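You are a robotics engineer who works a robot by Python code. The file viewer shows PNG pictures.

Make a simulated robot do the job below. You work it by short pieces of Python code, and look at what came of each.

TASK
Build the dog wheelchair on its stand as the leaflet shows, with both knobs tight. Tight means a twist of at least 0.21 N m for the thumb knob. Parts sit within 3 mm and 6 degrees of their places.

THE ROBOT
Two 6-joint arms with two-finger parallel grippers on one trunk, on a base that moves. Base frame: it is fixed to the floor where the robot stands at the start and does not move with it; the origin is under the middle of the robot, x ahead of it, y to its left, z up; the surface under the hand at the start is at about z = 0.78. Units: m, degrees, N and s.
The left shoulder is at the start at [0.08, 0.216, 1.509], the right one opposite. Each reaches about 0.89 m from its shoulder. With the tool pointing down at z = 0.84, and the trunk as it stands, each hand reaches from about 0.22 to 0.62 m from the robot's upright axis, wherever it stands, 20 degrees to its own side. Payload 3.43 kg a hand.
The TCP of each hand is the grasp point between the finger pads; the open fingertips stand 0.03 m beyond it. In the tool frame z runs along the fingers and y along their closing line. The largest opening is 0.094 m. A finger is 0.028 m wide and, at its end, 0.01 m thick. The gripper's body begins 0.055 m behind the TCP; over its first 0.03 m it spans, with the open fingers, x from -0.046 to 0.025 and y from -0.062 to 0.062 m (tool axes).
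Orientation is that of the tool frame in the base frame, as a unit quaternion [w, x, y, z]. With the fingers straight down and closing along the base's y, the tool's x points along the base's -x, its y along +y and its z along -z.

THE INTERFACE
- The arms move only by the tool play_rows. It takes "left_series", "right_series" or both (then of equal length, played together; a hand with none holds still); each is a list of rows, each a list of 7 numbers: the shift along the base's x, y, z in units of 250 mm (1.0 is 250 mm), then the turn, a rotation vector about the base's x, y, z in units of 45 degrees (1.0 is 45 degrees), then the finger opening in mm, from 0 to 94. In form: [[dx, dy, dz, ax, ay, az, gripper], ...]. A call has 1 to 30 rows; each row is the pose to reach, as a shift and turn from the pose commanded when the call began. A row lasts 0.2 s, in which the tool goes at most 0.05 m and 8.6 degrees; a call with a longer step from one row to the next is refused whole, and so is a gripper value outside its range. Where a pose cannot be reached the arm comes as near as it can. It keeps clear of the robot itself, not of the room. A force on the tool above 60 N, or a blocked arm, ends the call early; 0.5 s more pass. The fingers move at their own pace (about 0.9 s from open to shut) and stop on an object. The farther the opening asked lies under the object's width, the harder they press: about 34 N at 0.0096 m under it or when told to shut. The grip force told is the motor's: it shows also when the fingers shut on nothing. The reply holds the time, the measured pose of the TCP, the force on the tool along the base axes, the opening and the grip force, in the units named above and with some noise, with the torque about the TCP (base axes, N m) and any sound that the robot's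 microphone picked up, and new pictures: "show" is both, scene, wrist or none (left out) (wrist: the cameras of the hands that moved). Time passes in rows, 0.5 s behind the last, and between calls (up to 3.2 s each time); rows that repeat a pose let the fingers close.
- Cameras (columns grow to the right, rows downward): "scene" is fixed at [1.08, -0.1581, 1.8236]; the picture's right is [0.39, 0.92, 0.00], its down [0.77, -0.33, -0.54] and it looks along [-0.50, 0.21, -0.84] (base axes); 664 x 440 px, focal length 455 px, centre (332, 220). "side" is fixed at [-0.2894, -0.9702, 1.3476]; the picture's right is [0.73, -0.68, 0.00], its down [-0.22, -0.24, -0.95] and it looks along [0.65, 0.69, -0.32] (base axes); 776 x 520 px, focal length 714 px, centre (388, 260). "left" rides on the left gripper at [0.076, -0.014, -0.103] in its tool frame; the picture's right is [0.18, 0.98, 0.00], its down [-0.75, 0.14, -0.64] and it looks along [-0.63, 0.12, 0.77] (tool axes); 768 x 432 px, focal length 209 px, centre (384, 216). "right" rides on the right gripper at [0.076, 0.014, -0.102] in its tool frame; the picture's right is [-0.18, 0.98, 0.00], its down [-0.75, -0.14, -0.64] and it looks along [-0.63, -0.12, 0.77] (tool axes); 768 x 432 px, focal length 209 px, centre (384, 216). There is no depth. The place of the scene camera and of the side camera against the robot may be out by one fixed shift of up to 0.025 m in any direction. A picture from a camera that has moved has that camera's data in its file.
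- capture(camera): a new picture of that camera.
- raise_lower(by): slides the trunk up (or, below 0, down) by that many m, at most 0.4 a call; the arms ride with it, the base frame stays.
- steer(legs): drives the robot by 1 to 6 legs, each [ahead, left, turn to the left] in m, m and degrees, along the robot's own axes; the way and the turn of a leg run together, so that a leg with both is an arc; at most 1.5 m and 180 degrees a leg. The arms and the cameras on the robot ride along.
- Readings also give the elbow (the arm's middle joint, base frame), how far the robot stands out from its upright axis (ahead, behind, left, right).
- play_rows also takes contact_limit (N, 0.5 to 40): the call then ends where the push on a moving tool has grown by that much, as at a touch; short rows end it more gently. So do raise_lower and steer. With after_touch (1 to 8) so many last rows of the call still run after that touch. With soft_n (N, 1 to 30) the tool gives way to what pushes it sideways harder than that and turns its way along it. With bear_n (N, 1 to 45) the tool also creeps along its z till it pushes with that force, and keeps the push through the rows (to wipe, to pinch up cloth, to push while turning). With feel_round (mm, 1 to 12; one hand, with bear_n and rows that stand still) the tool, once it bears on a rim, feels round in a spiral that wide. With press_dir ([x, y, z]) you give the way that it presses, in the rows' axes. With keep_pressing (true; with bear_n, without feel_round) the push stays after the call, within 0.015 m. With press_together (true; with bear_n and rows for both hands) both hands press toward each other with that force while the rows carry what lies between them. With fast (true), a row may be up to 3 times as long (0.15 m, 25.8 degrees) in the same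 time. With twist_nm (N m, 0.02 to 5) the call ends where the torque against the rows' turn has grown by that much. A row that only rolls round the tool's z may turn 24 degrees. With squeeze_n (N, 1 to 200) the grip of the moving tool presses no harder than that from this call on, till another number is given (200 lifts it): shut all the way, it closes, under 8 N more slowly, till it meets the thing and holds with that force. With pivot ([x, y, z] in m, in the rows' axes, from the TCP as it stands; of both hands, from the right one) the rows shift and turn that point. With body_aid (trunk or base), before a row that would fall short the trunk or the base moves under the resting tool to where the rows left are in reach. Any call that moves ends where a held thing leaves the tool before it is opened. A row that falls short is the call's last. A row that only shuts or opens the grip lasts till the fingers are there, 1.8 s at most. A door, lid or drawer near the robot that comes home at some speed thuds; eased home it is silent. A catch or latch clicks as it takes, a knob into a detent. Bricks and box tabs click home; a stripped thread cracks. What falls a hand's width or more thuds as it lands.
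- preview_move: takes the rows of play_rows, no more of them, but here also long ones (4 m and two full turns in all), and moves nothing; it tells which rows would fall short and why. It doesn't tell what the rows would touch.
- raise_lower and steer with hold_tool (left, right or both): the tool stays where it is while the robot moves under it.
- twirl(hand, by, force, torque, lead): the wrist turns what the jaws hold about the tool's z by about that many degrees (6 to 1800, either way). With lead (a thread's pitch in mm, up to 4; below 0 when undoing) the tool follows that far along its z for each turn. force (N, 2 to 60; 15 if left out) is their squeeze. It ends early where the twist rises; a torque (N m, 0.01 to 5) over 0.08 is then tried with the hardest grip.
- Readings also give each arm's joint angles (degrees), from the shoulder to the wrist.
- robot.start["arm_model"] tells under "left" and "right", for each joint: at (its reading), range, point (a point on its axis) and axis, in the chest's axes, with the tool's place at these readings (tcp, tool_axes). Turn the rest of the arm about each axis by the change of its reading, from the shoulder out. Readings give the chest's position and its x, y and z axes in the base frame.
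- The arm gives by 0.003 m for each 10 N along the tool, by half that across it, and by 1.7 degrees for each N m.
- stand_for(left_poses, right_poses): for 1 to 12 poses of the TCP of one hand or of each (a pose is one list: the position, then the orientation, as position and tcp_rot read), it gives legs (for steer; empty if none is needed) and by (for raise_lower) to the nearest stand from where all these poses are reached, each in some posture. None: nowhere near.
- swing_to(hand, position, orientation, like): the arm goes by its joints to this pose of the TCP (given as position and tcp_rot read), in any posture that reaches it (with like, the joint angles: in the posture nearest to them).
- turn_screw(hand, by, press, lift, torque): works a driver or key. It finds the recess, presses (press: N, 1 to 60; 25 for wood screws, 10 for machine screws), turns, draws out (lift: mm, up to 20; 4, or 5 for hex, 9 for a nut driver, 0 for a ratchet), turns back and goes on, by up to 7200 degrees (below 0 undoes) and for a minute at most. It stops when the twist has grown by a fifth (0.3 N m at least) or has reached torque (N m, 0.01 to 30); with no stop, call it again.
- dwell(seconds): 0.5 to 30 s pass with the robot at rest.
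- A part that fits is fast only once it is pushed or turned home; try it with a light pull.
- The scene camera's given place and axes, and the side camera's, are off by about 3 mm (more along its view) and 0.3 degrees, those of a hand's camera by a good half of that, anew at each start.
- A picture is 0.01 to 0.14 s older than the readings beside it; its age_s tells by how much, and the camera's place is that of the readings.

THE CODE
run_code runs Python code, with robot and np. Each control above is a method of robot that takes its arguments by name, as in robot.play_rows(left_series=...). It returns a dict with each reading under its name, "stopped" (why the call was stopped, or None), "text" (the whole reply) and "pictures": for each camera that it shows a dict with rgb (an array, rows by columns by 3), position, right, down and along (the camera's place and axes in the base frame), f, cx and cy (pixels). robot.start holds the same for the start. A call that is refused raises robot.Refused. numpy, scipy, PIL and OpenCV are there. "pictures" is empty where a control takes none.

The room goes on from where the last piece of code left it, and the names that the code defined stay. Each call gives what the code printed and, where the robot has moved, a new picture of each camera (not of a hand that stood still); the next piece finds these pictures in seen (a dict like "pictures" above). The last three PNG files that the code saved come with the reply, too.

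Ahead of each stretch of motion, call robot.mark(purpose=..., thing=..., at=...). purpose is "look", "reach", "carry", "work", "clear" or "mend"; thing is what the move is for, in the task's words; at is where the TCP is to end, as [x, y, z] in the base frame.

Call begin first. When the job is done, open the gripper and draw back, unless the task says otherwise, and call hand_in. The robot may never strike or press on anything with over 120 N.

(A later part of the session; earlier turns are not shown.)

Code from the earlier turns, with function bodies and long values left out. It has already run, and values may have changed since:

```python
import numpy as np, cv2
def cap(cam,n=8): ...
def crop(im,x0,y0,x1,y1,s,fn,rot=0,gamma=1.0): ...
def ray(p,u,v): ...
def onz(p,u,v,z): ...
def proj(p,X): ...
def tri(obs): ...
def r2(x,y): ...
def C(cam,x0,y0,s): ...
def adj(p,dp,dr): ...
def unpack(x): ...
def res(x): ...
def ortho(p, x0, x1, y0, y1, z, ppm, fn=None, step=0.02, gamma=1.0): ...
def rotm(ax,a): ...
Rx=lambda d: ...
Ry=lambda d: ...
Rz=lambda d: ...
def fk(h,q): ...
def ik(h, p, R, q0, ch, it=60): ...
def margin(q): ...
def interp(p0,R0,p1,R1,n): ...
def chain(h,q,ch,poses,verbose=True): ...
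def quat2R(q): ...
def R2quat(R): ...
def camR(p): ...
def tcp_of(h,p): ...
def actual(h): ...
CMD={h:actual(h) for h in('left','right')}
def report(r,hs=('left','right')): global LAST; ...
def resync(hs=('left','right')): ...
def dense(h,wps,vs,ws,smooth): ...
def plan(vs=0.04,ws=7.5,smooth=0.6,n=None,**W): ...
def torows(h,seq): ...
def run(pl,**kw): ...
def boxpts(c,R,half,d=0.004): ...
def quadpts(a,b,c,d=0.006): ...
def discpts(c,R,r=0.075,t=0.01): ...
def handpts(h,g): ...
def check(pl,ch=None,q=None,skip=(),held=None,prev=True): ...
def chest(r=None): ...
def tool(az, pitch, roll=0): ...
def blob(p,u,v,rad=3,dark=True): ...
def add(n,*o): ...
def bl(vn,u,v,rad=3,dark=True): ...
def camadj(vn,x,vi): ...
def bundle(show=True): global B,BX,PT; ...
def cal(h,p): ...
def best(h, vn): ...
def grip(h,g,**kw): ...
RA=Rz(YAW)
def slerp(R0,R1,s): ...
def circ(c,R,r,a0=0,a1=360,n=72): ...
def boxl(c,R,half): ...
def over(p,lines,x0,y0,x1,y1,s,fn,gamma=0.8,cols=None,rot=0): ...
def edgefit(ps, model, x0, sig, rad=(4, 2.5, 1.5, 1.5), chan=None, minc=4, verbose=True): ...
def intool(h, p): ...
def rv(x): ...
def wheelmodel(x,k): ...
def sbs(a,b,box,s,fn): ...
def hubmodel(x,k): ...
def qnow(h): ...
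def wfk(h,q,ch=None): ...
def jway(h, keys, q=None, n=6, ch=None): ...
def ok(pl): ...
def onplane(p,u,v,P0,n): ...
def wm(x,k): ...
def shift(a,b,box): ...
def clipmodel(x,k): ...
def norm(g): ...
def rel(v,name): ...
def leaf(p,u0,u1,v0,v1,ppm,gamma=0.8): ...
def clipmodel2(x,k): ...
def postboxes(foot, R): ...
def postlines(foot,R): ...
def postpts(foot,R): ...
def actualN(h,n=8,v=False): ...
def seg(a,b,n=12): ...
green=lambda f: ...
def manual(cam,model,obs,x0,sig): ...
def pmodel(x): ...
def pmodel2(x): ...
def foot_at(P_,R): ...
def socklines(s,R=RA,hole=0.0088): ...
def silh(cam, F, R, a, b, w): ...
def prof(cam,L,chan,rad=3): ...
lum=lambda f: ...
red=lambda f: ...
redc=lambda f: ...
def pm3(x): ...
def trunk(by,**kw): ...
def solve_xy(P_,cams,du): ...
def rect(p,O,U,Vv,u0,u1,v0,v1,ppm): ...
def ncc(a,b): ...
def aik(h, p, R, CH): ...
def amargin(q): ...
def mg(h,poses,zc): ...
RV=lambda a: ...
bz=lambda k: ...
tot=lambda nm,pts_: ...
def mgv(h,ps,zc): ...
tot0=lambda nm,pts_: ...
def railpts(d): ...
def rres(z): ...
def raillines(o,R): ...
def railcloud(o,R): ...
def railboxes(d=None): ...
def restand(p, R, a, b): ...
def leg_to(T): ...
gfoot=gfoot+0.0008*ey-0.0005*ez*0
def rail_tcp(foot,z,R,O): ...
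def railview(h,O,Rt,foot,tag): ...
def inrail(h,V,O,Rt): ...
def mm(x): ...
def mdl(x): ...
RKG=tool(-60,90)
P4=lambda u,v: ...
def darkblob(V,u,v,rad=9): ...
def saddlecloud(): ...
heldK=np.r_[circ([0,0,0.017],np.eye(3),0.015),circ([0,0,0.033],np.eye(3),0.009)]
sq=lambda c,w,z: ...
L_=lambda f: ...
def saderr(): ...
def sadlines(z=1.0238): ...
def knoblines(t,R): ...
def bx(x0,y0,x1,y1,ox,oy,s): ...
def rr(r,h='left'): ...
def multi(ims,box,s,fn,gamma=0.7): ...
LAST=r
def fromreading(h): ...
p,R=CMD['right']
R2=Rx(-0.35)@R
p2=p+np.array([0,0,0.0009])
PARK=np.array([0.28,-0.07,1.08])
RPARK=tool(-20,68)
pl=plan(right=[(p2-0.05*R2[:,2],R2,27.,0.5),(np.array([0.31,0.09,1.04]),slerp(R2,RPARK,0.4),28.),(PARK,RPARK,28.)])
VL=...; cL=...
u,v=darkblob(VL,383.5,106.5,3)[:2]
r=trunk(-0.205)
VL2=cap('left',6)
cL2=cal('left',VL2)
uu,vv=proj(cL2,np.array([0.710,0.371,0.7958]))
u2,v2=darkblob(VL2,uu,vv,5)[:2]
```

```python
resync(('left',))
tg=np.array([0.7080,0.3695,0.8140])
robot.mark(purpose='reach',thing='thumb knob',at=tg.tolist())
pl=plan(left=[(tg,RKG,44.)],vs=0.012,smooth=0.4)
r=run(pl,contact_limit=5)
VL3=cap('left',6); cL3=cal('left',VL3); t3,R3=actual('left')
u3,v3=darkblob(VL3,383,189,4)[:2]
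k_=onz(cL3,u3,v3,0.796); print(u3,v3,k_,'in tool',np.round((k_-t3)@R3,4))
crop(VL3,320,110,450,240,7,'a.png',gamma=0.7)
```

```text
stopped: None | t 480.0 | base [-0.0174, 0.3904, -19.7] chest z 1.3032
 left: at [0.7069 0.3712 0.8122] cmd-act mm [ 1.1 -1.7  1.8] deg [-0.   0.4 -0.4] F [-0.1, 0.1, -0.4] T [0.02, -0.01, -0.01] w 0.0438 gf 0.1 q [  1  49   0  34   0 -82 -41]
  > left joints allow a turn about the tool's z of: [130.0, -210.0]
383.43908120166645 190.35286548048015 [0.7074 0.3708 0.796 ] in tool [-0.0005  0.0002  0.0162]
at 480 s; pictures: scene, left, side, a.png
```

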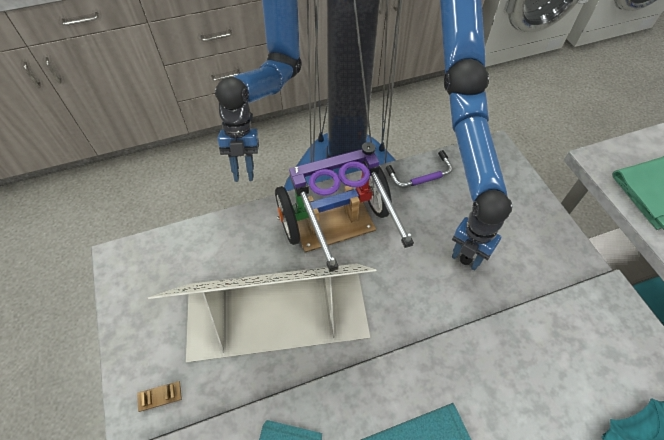

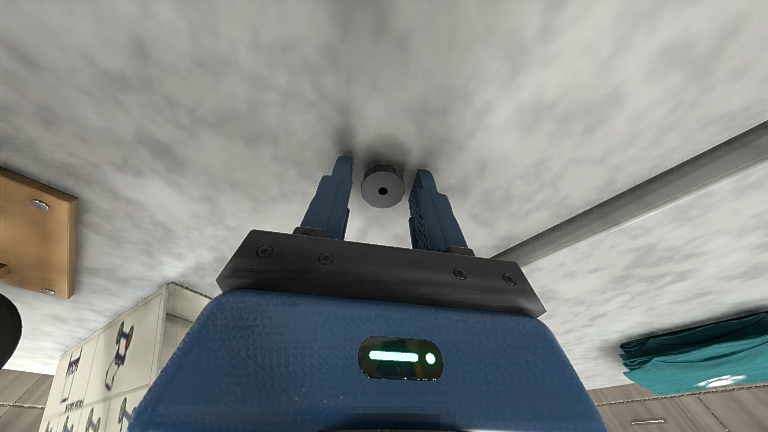

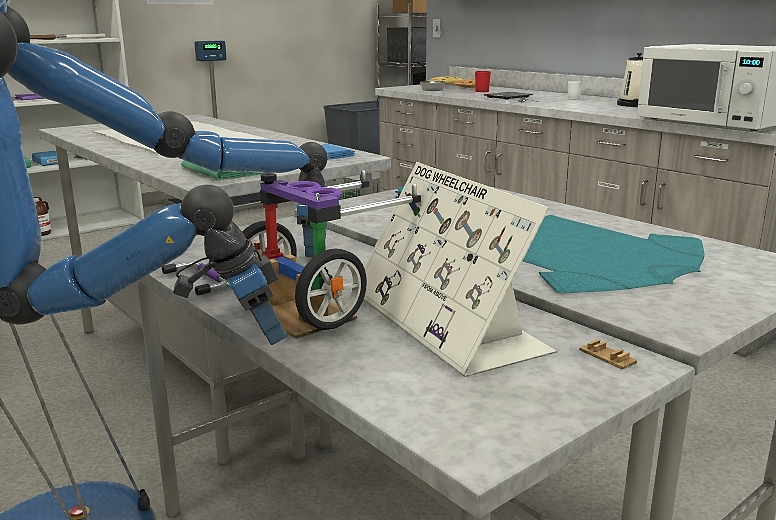

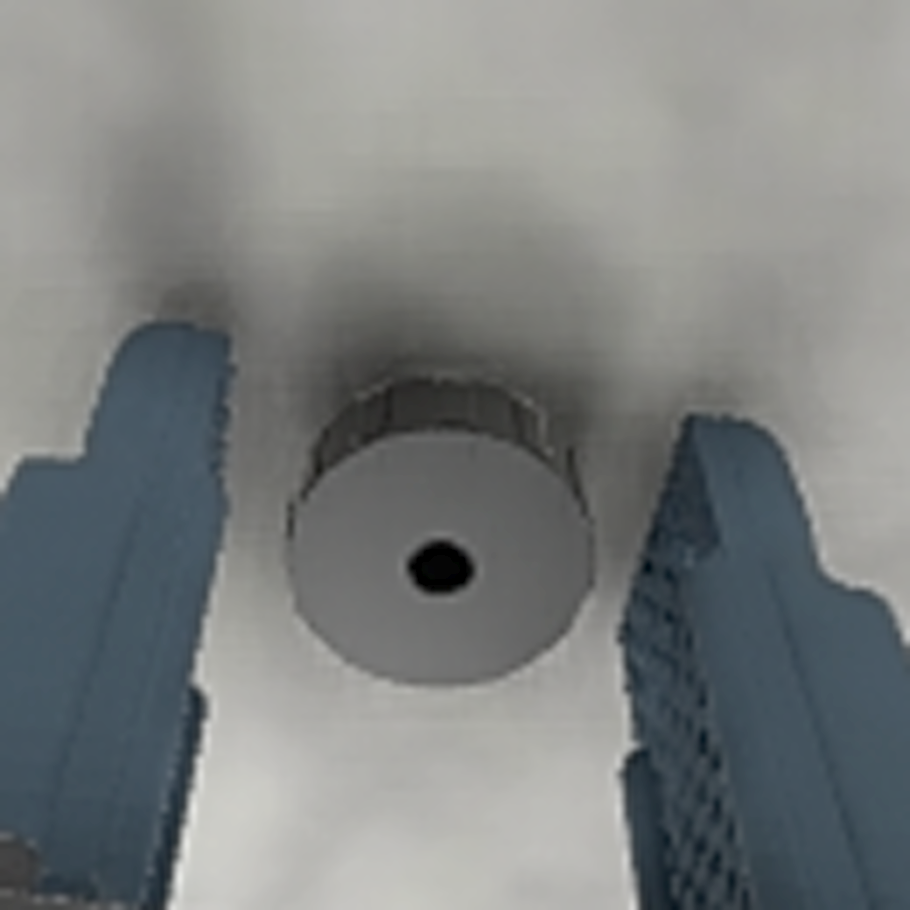

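```python
p,R=CMD['left']; p2=p+np.array([0,0,0.0017])
r=run({'left':[(p2,R,36.),(p2,R,0.)]},squeeze_n=200); rr(r)
robot.mark(purpose='carry',thing='thumb knob',at=[0.4592,0.0229,1.061])
r=trunk(0.19)
VL4=cap('left',6); cL4=cal('left',VL4); t4,R4=actual('left')
print(darkblob(VL4,383,189,4)[:2])
crop(VL4,320,110,450,240,7,'a.png',gamma=0.7)
for az in (-90,-70,-50,-30):
    print(az,aik('left',np.array([0.4592,0.0229,1.06]),tool(az,90),chest()),aik('left',np.array([0.4592,0.0229,1.085]),tool(az,90),chest()))
```

```text
stopped: None | t 480.9 | base [-0.0174, 0.3904, -19.7] chest z 1.3032
 left: at [0.7091 0.3705 0.8149] cmd-act mm [-1.1 -1.   0.8] deg [-0.   0.4 -0.1] F [0.1, 0.4, -0.3] T [-0.01, -0.01, 0.01] w 0.0287 gf 33.7 q [  1  50   0  33   0 -83 -41]
  > left joints allow a turn about the tool's z of: [130.0, -210.0]
stopped: None | t 480.9 | heard None | pos [0.7097, 0.3708, 0.8159] F [0.1, 0.4, -0.3] None T [-0.01, -0.01, 0.01] w 0.0287 33.7 q [1.1, 49.7, 0.0, 33.3, -0.2, -82.6, -41.4]
stopped: None | t 483.8 | base [-0.0174, 0.3904, -19.7] chest z 1.4909
 left: at [0.7083 0.3695 1.0031] cmd-act mm [-0.3 -0.   0.3] deg [ 0.   0.4 -0. ] F [-0.3, 0.3, -0.4] T [0.0, -0.01, 0.03] w 0.0287 gf 33.7 q [  1  49   0  34   0 -83 -41]
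 right: at [ 0.2781 -0.071   1.0638] cmd-act mm [ 1.9  1.  -0.4] deg [ 0.3  0.1 -0.2] F [0.1, 0.1, 0.4] T [-0.02, -0.02, -0.04] w 0.0274 gf 0.0 q [ 23  -5   0 125   8 -99 -20]
(np.float64(382.17849242733797), np.float64(189.3319363018261))
-90 [[-38.9623  55.51    31.9237   0.     -87.4338 -31.3199]] [[-38.9623  54.3819  38.6905  -0.     -93.0725 -31.3199]]
-70 [[-38.9623  55.51    31.9237   0.     -87.4338 -11.3199]] [[-38.9623  54.3819  38.6905  -0.     -93.0725 -11.3199]]
-50 [[-38.9623  55.51    31.9237   0.     -87.4338   8.6801]] [[-38.9623  54.3819  38.6905  -0.     -93.0725   8.6801]]
-30 [[-38.9623  55.51    31.9237   0.     -87.4338  28.6801]] [[-38.9623  54.3819  38.6905  -0.     -93.0725  28.6801]]
at 484 s; pictures: scene, right, left, side, a.png
```

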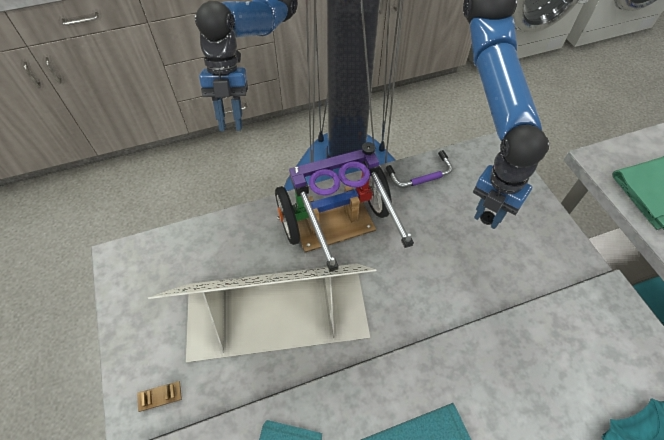

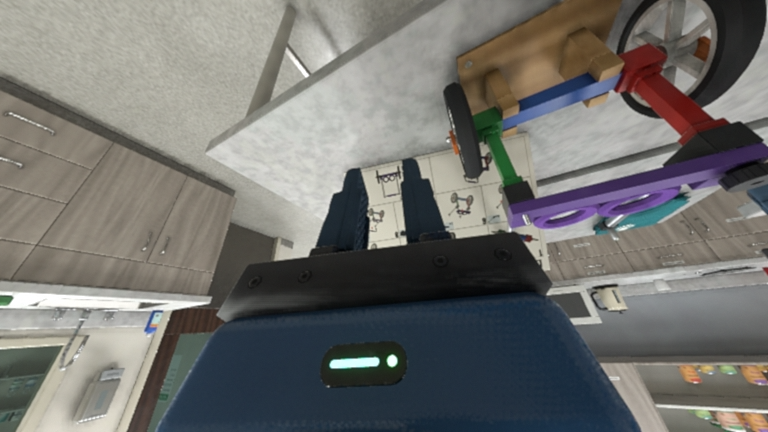

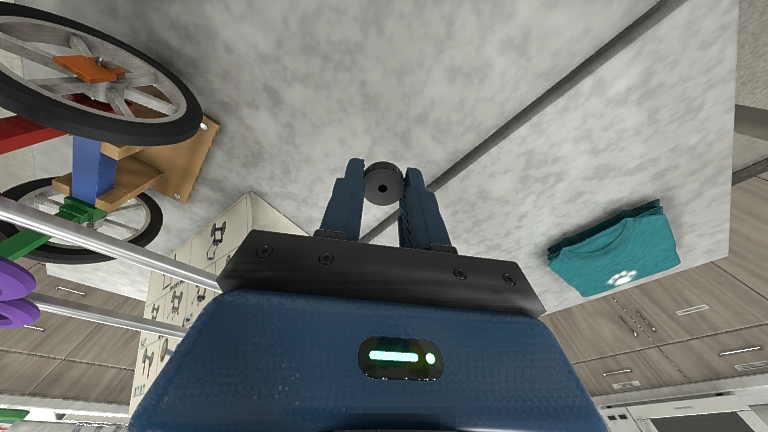

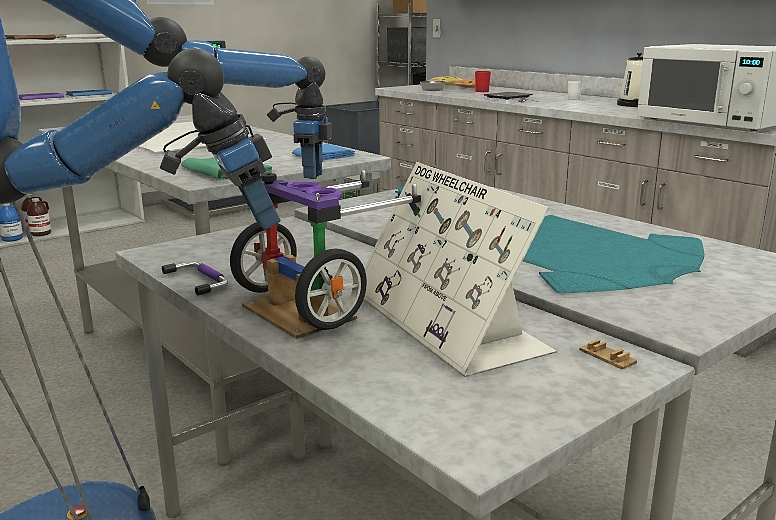

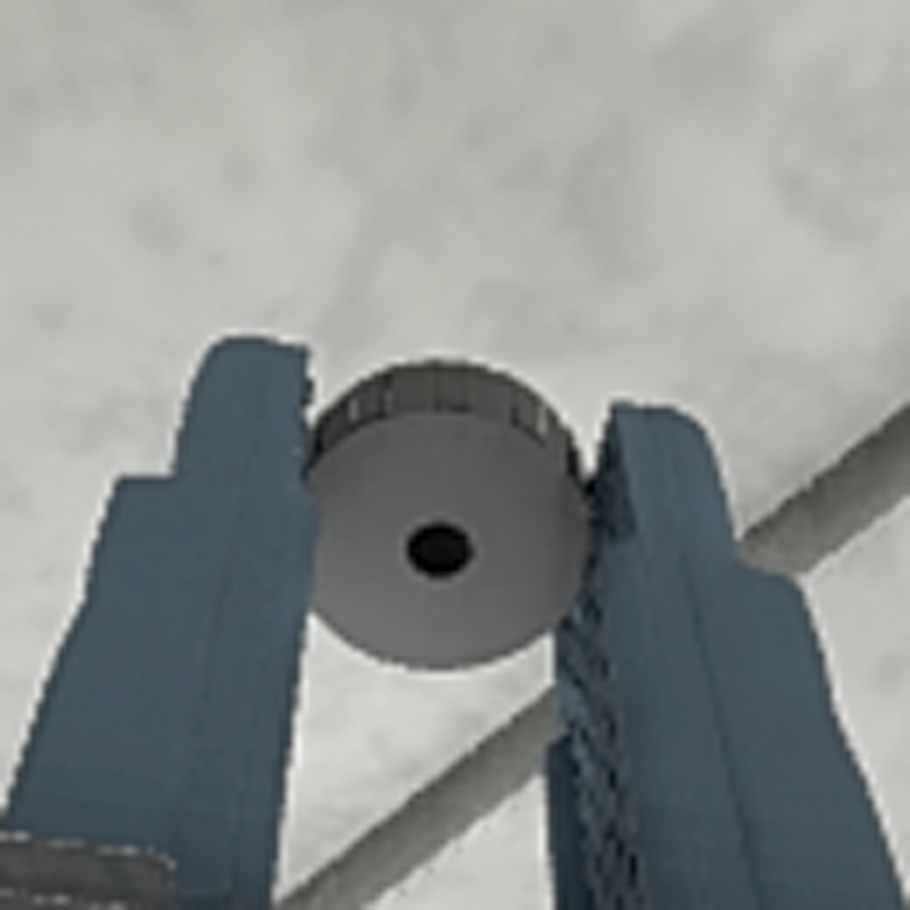

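```python
RK2=tool(30,90)
p,R=CMD['left']
hov=np.array([0.4592,0.0229,1.098])
pl=plan(left=[(np.array([0.64,0.28,1.085]),slerp(R,RK2,0.28),0.),(np.array([0.50,0.08,1.105]),slerp(R,RK2,0.85),0.),(hov,RK2,0.,0.6)])
print(len(pl['left']),check(pl,held={'left':heldK}))
robot.mark(purpose='carry',thing='thumb knob',at=[0.4592,0.0229,1.062])
r=run(pl)
V5_=cap('left',6); c5=cal('left',V5_); t5,R5=actual('left')
over(c5,sadlines()+postlines(gfoot,RA),320,90,450,220,7,'a.png',gamma=0.7)
crop(V5_,320,90,450,220,7,'b.png',gamma=0.7)
```

```text
left 16 rows; margin 9 (row 7, joint 4) err 0.0000 end q [-39  54  41   0 -96  89] near(mm,row): {('held', 'gpost'): (30, 14), ('hand', 'gpost'): (33, 14)}
every row is in reach
16 {'left': array([-38.9674,  54.2062,  41.3209,   0.0024, -95.5354,  88.6854])}
stopped: None | t 487.5 | base [-0.0174, 0.3904, -19.7] chest z 1.491
 left: at [0.4612 0.0227 1.0988] cmd-act mm [-2.   0.2 -0.8] deg [-0.5 -0.  -0.3] F [0.0, 0.0, 0.6] T [0.02, 0.0, 0.02] w 0.0287 gf 34.3 q [-39  55   0  40   0 -96  89]
  > left joints allow a turn about the tool's z of: [260.0, -80.0]
at 488 s; pictures: scene, left, side, a.png, b.png
```

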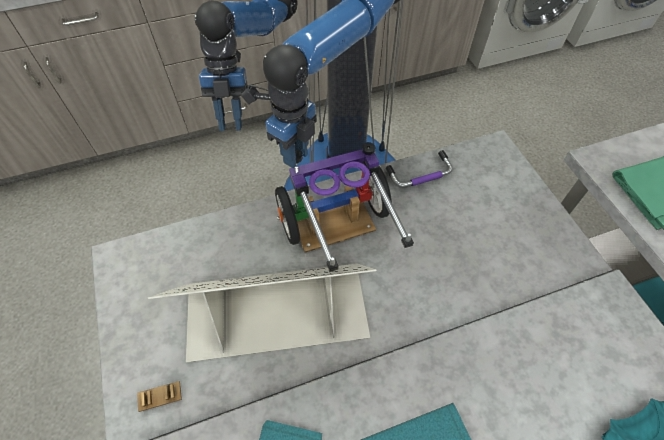

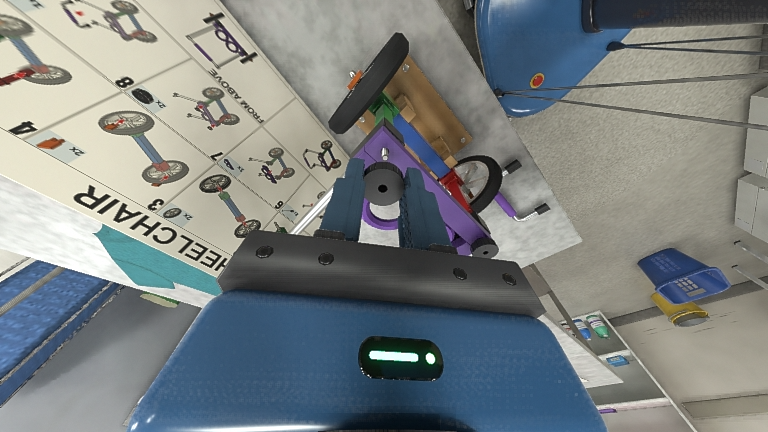

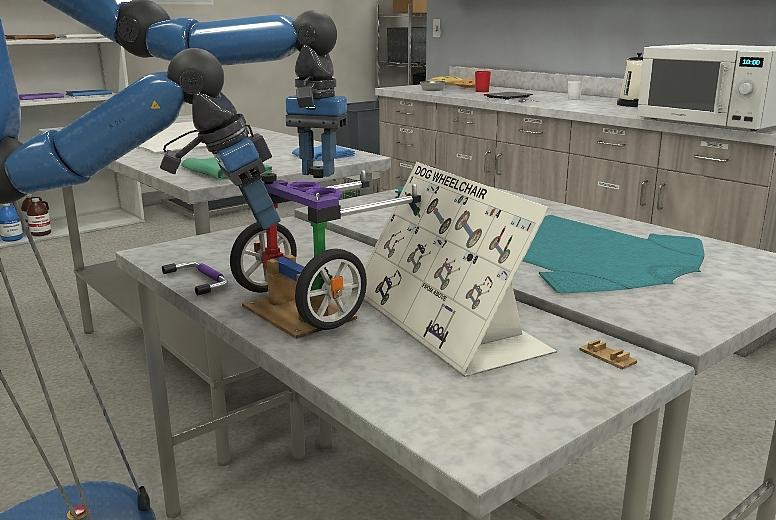

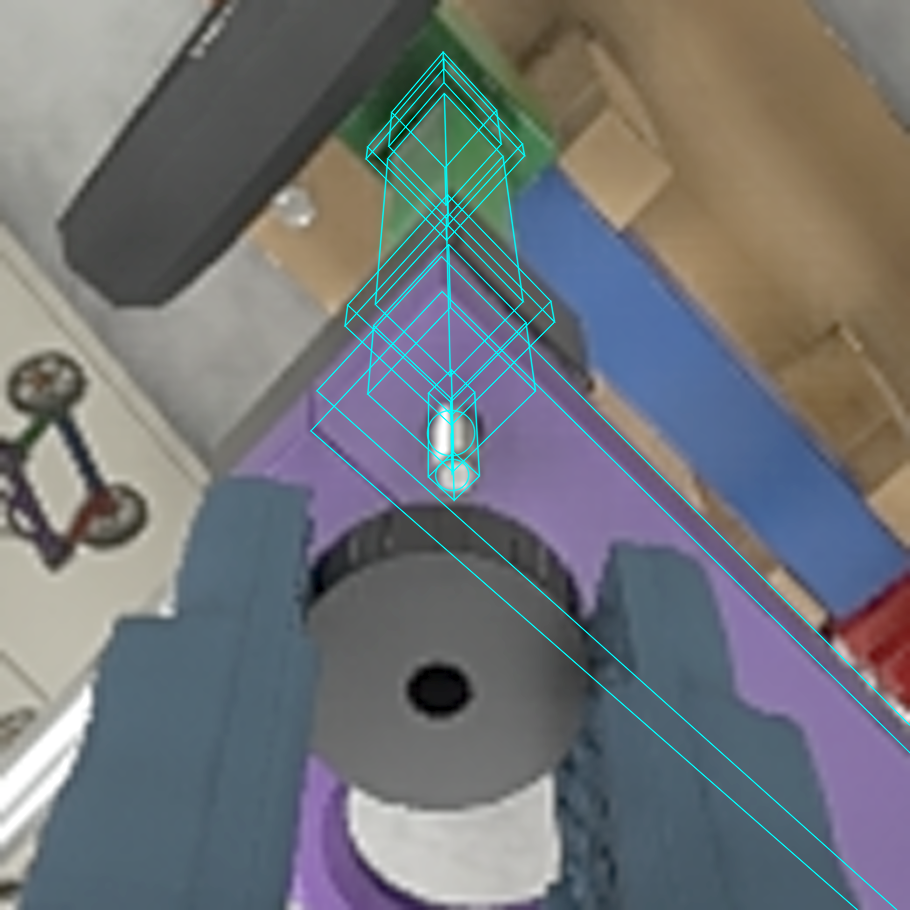

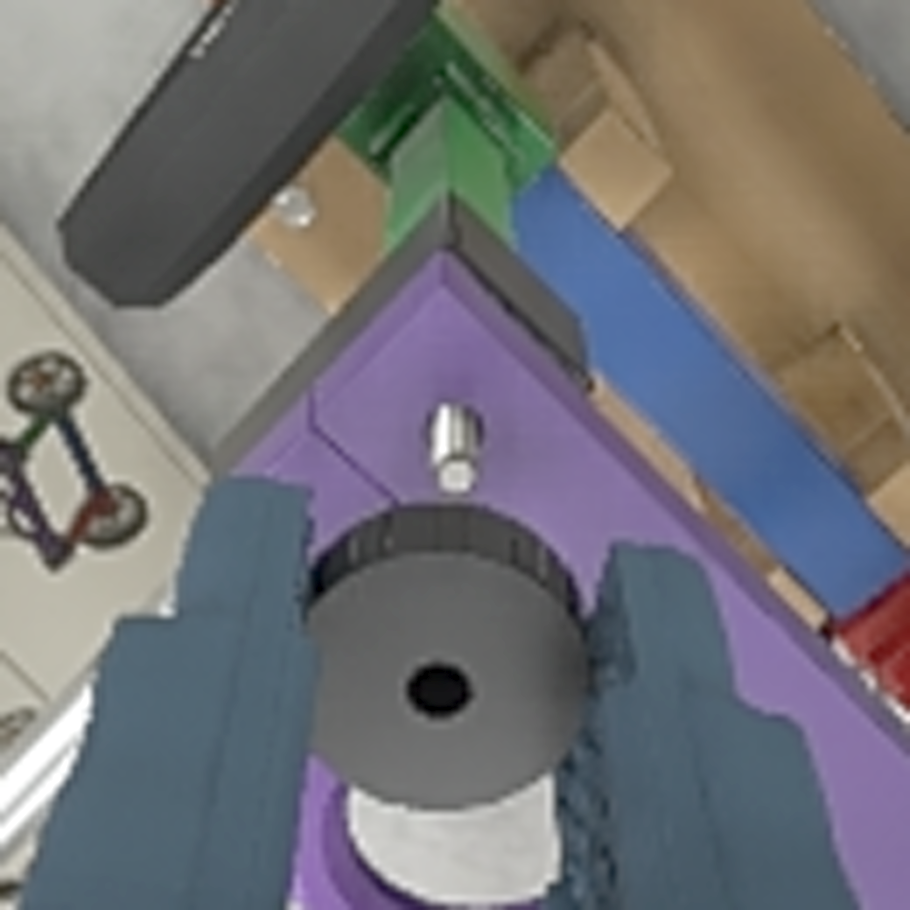

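```python
st=onz(c5,320+457/7-0.5,90+474/7-0.5,1.0353); print(st)
kin=intool('left',V5_); kt_=onz(kin,320+439/7-0.5,90+689/7-0.5,0.019); print('knob in tool',kt_)
resync(('left',))
tg=np.array([st[0],st[1],1.0735])-RK2@np.array([kt_[0],kt_[1],0])*0.5
print(tg)
pl=plan(left=[(tg,RK2,0.)],vs=0.008,smooth=0.4)
r=run(pl,contact_limit=4)
V6_=cap('left',6); c6=cal('left',V6_); t6,R6=actual('left')
over(c6,sadlines(),320,90,450,220,7,'a.png',gamma=0.7)
D=cap('side',8); Rr=cap('right',8)
crop(D,295,165,340,210,18,'b.png',gamma=0.7)
crop(Rr,500,195,560,255,14,'c.png',gamma=0.7,rot=180)
```

```text
[0.4589 0.0229 1.0353]
knob in tool [-0.0005 -0.0007  0.019 ]
[0.4585 0.023  1.0735]
stopped: None | t 489.1 | base [-0.0174, 0.3904, -19.7] chest z 1.491
 left: at [0.4578 0.0241 1.0744] cmd-act mm [ 0.7 -1.  -0.9] deg [0.1 0.2 0.3] F [0.5, 0.8, -0.6] T [0.03, 0.0, -0.02] w 0.0287 gf 33.9 q [-39  53   0  39   0 -92  88]
  > left joints allow a turn about the tool's z of: [260.0, -80.0]
at 489 s; pictures: scene, left, side, a.png, b.png, c.png
```

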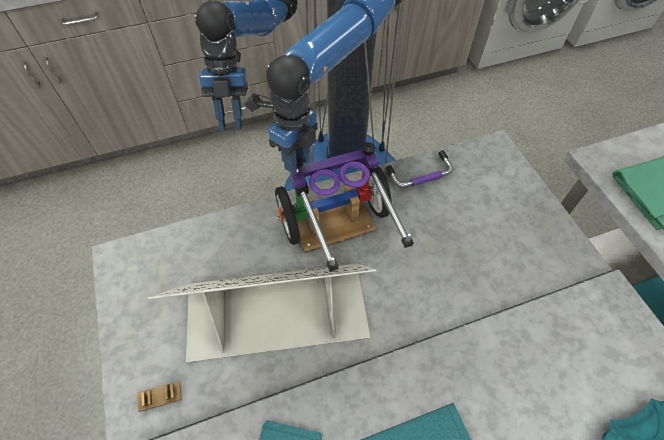

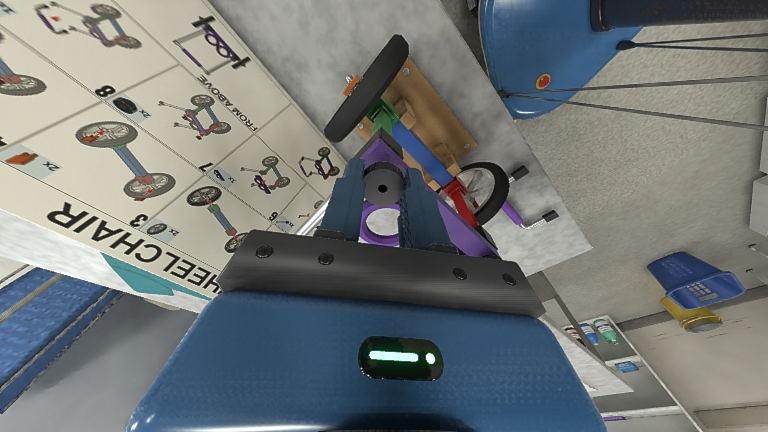

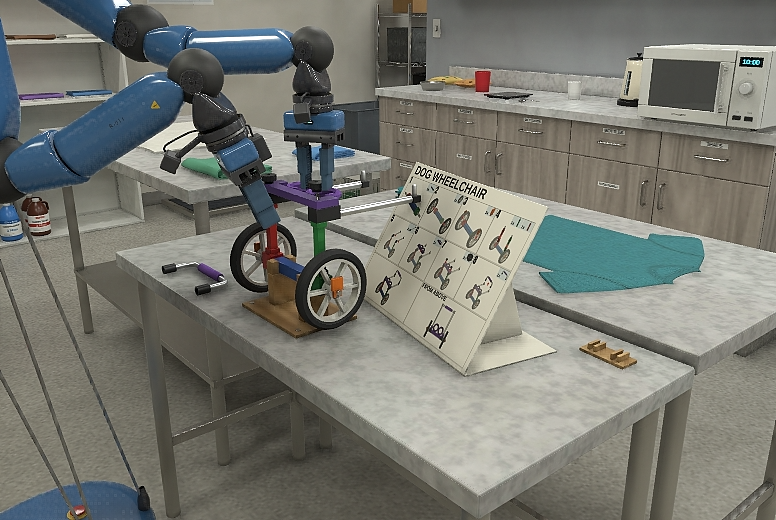

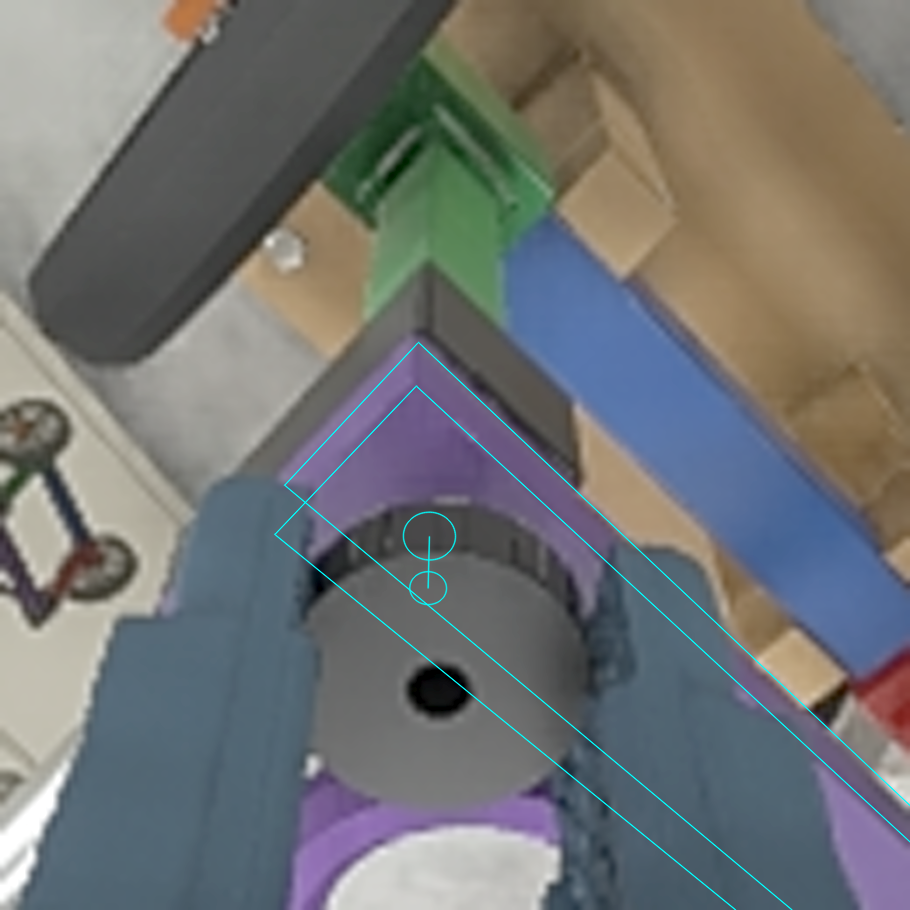

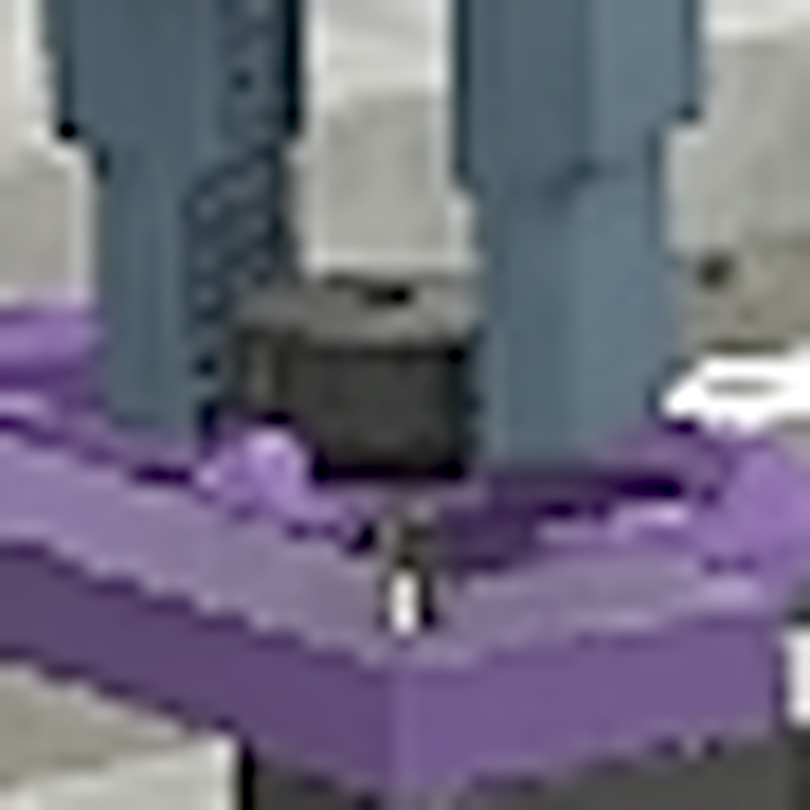

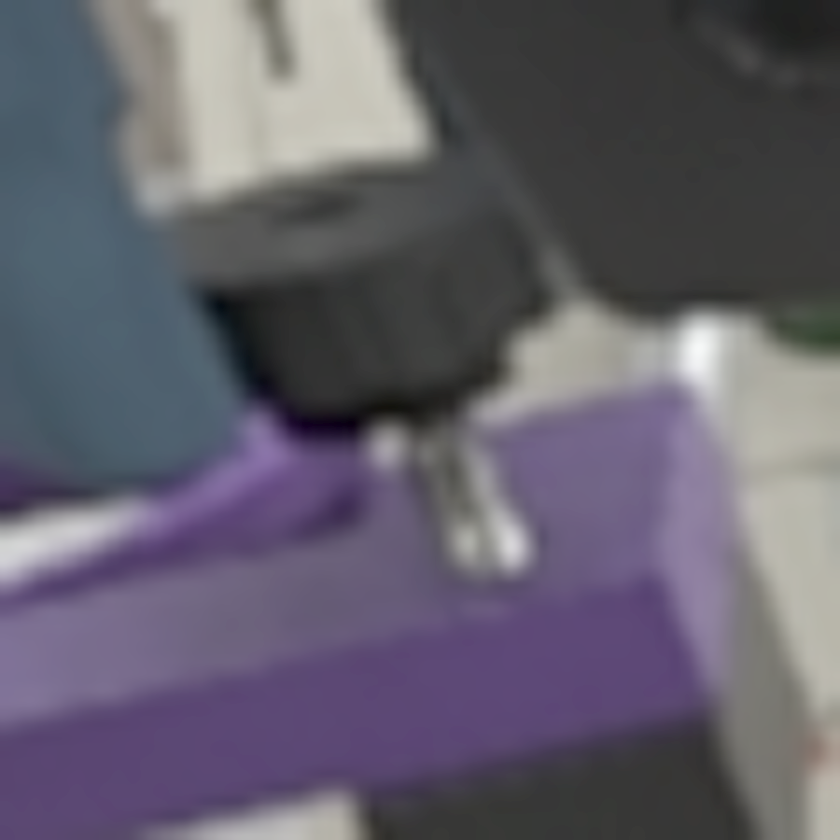

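```python
p,R=CMD['left']
d_=np.array([0.0004,-0.0008,0])
pl={'left':[(p+d_+np.array([0,0,-z]),R,0.) for z in np.arange(0.0005,0.0160,0.0015)]}
print(len(pl['left']))
r=run(pl,contact_limit=3.0); rr(r)
D=cap('side',8); Rr=cap('right',8)
crop(D,295,165,340,210,18,'b.png',gamma=0.7)
crop(Rr,500,195,560,255,14,'c.png',gamma=0.7,rot=180)
```

```text
11
stopped: stopped in row 11 (left hand): the force on the tool changed by as much as was asked; the commanded pose now lies on the row's line, as far along as the tool got | t 491.8 | base [-0.0174, 0.3904, -19.7] chest z 1.4909
 left: at [0.4582 0.0232 1.0634] cmd-act mm [ 0.7 -0.9 -5.4] deg [0.  0.1 0.2] F [-0.8, 0.3, 1.2] T [0.0, 0.02, -0.03] w 0.0287 gf 33.5 q [-39  55   0  34   0 -89  88]
  > left joints allow a turn about the tool's z of: [260.0, -80.0]
  > stopped in row 11 (left hand): the force on the tool changed by as much as was asked; the commanded pose now lies on the row's line, as far along as the tool got
stopped: stopped in row 11 (left hand): the force on the tool changed by as much as was asked; the commanded pose now lies on the row's line, as far along as the tool got | t 491.8 | heard None | pos [0.4582, 0.0237, 1.0642] F [-0.8, 0.3, 1.2] None T [0.0, 0.02, -0.03] w 0.0287 33.5 q [-39.0, 54.6, 0.0, 34.5, -0.1, -89.0, 88.4]
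at 492 s; pictures: scene, left, side, b.png, c.png
```

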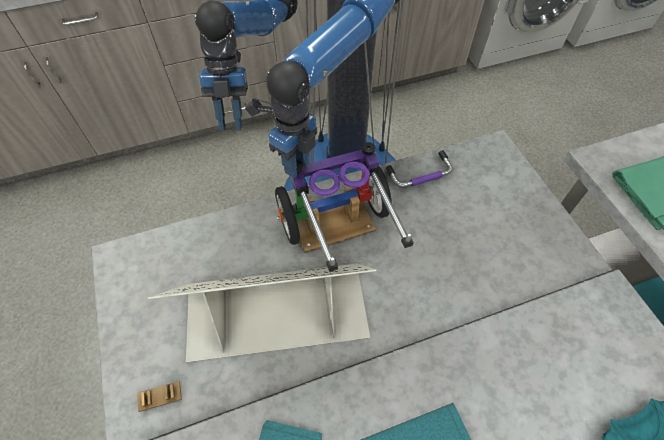

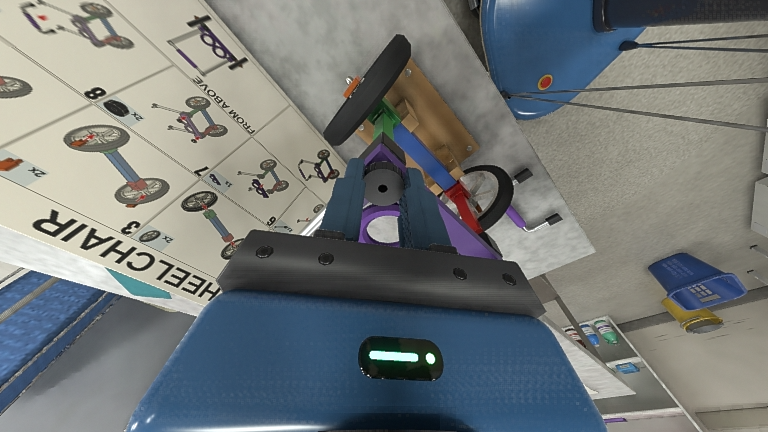

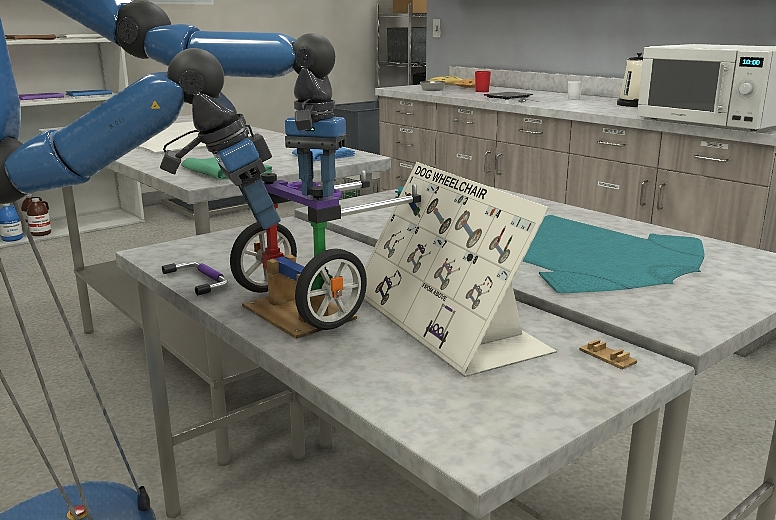

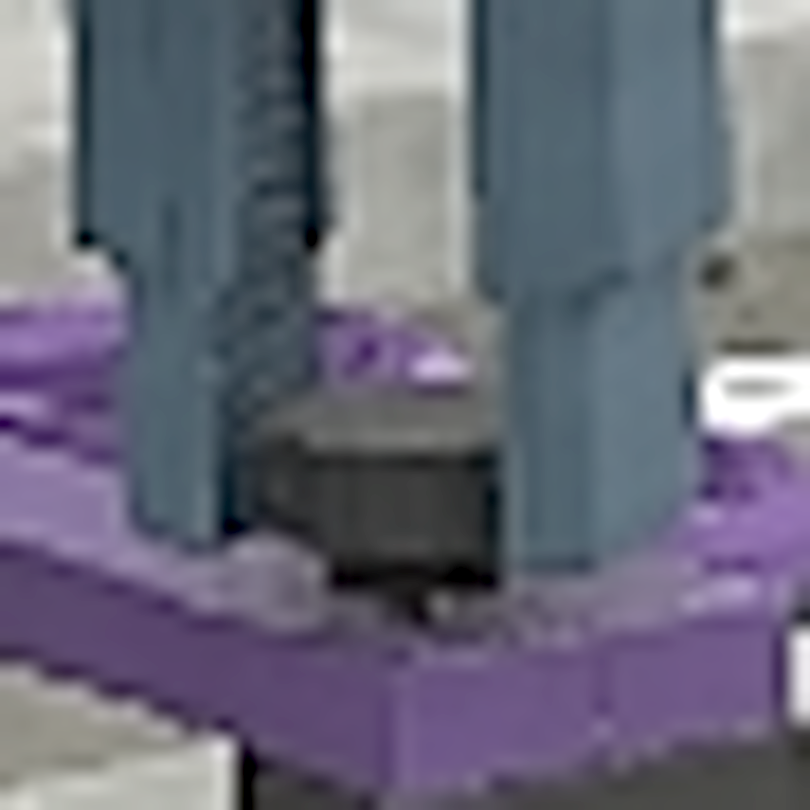

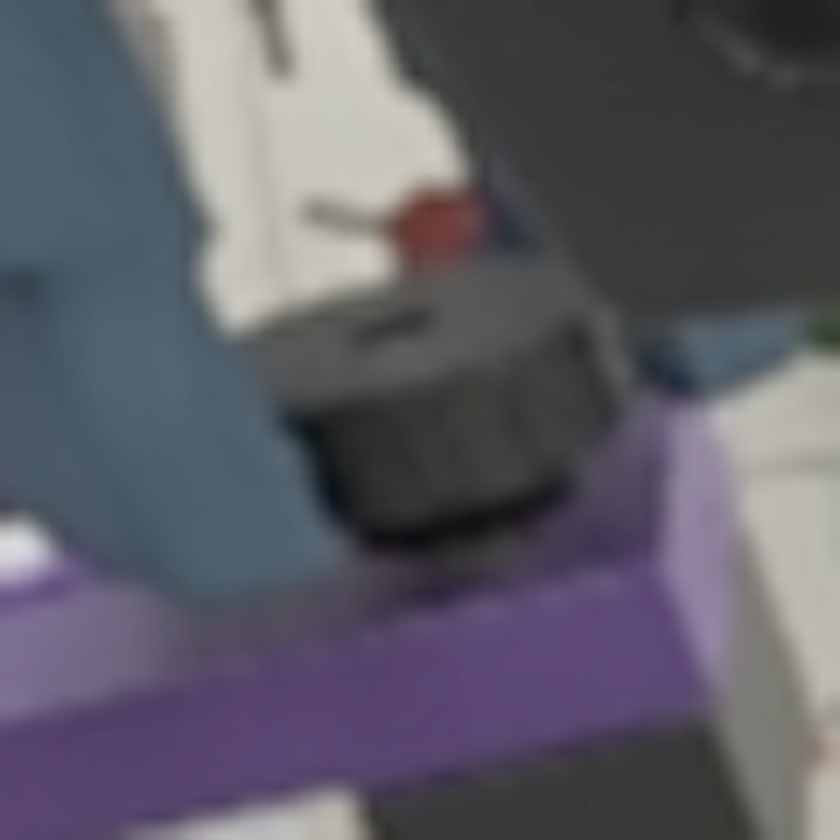

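```python
def stroke(ang,g=0.,step=22.,lead=0.001,dxy=(0,0),**kw):
    n=int(np.ceil(abs(ang)/step))
    rows=[[dxy[0]*i/n/0.25,dxy[1]*i/n/0.25,-lead*ang/360*i/n/0.25,0,0,-ang*i/n/45,g] for i in range(1,n+1)]
    global LAST
    r=robot.play_rows(left_series=rows,**kw); LAST=r; rr(r); return r
robot.mark(purpose='work',thing='thumb knob',at=[0.4585,0.023,1.059])
try:
    r=stroke(245,squeeze_n=15)
except robot.Refused as e: print('refused',e)
print(actual('left'))
```

```text
stopped: None | t 494.7 | heard pop | pos [0.4589, 0.0242, 1.0632] F [-0.6, -0.9, 1.3] None T [-0.04, -0.02, -0.02] w 0.0289 14.7 q [-39.0, 54.5, 0.0, 34.4, -0.1, -88.9, -156.7]
    heard: pop
(array([0.458 , 0.0242, 1.0627]), array([[ 0.8151, -0.5793,  0.0022],
       [-0.5793, -0.8151, -0.0007],
       [ 0.0023, -0.0007, -1.    ]]))
at 495 s; pictures: scene, left, side
```

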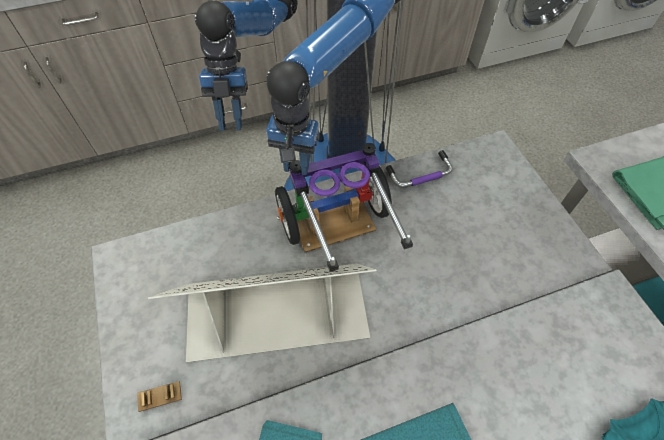

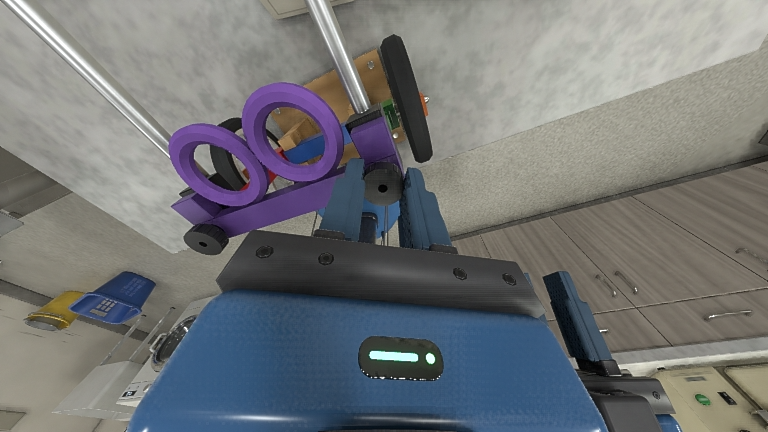

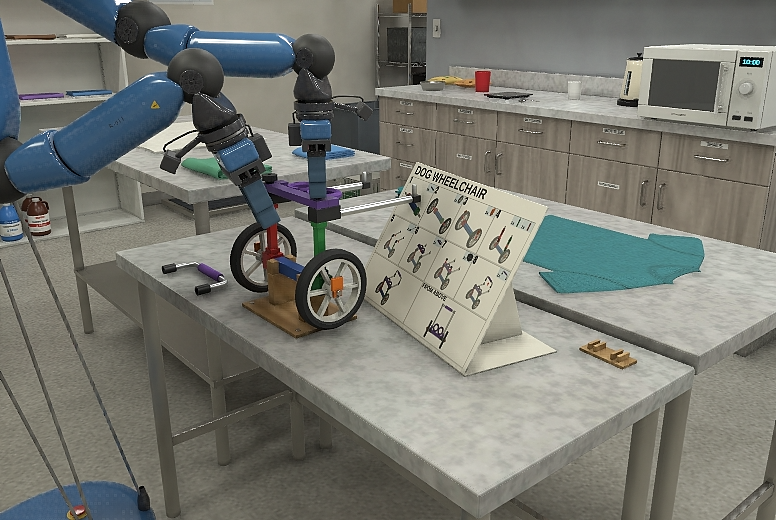

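```python
def cycle(back=308,fwd=308,step=22.,lead=0.001,**kw):
    nb=int(np.ceil(back/step)); nf=int(np.ceil(fwd/step))
    rows=[[0,0,0,0,0,0,38]]+[[0,0,0,0,0,back*i/nb/45,38] for i in range(1,nb+1)]+[[0,0,0,0,0,back/45,0]]
    rows+=[[0,0,-lead*fwd/360*i/nf/0.25,0,0,(back-fwd*i/nf)/45,0] for i in range(1,nf+1)]
    global LAST
    r=robot.play_rows(left_series=rows,**kw); LAST=r; rr(r); return r
Da=cap('side',8); Ra=cap('right',8); La=cap('left',6)
r=cycle(squeeze_n=15)
Db=cap('side',8); Rb=cap('right',8); Lb=cap('left',6)
multi([Da,Db],(295,170,340,215),16,'a.png')
multi([Ra,Rb],(500,195,560,255),12,'b.png')
multi([La,Lb],(340,130,430,220),8,'c.png')
```

```text
stopped: None | t 502.8 | heard None | pos [0.4591, 0.0241, 1.063] F [-1.2, -0.7, 2.3] None T [-0.04, 0.05, 0.03] w 0.0292 12.7 q [-39.0, 54.8, 0.0, 33.8, 0.0, -88.6, -156.4]
at 503 s; pictures: scene, side, a.png, b.png, c.png
```

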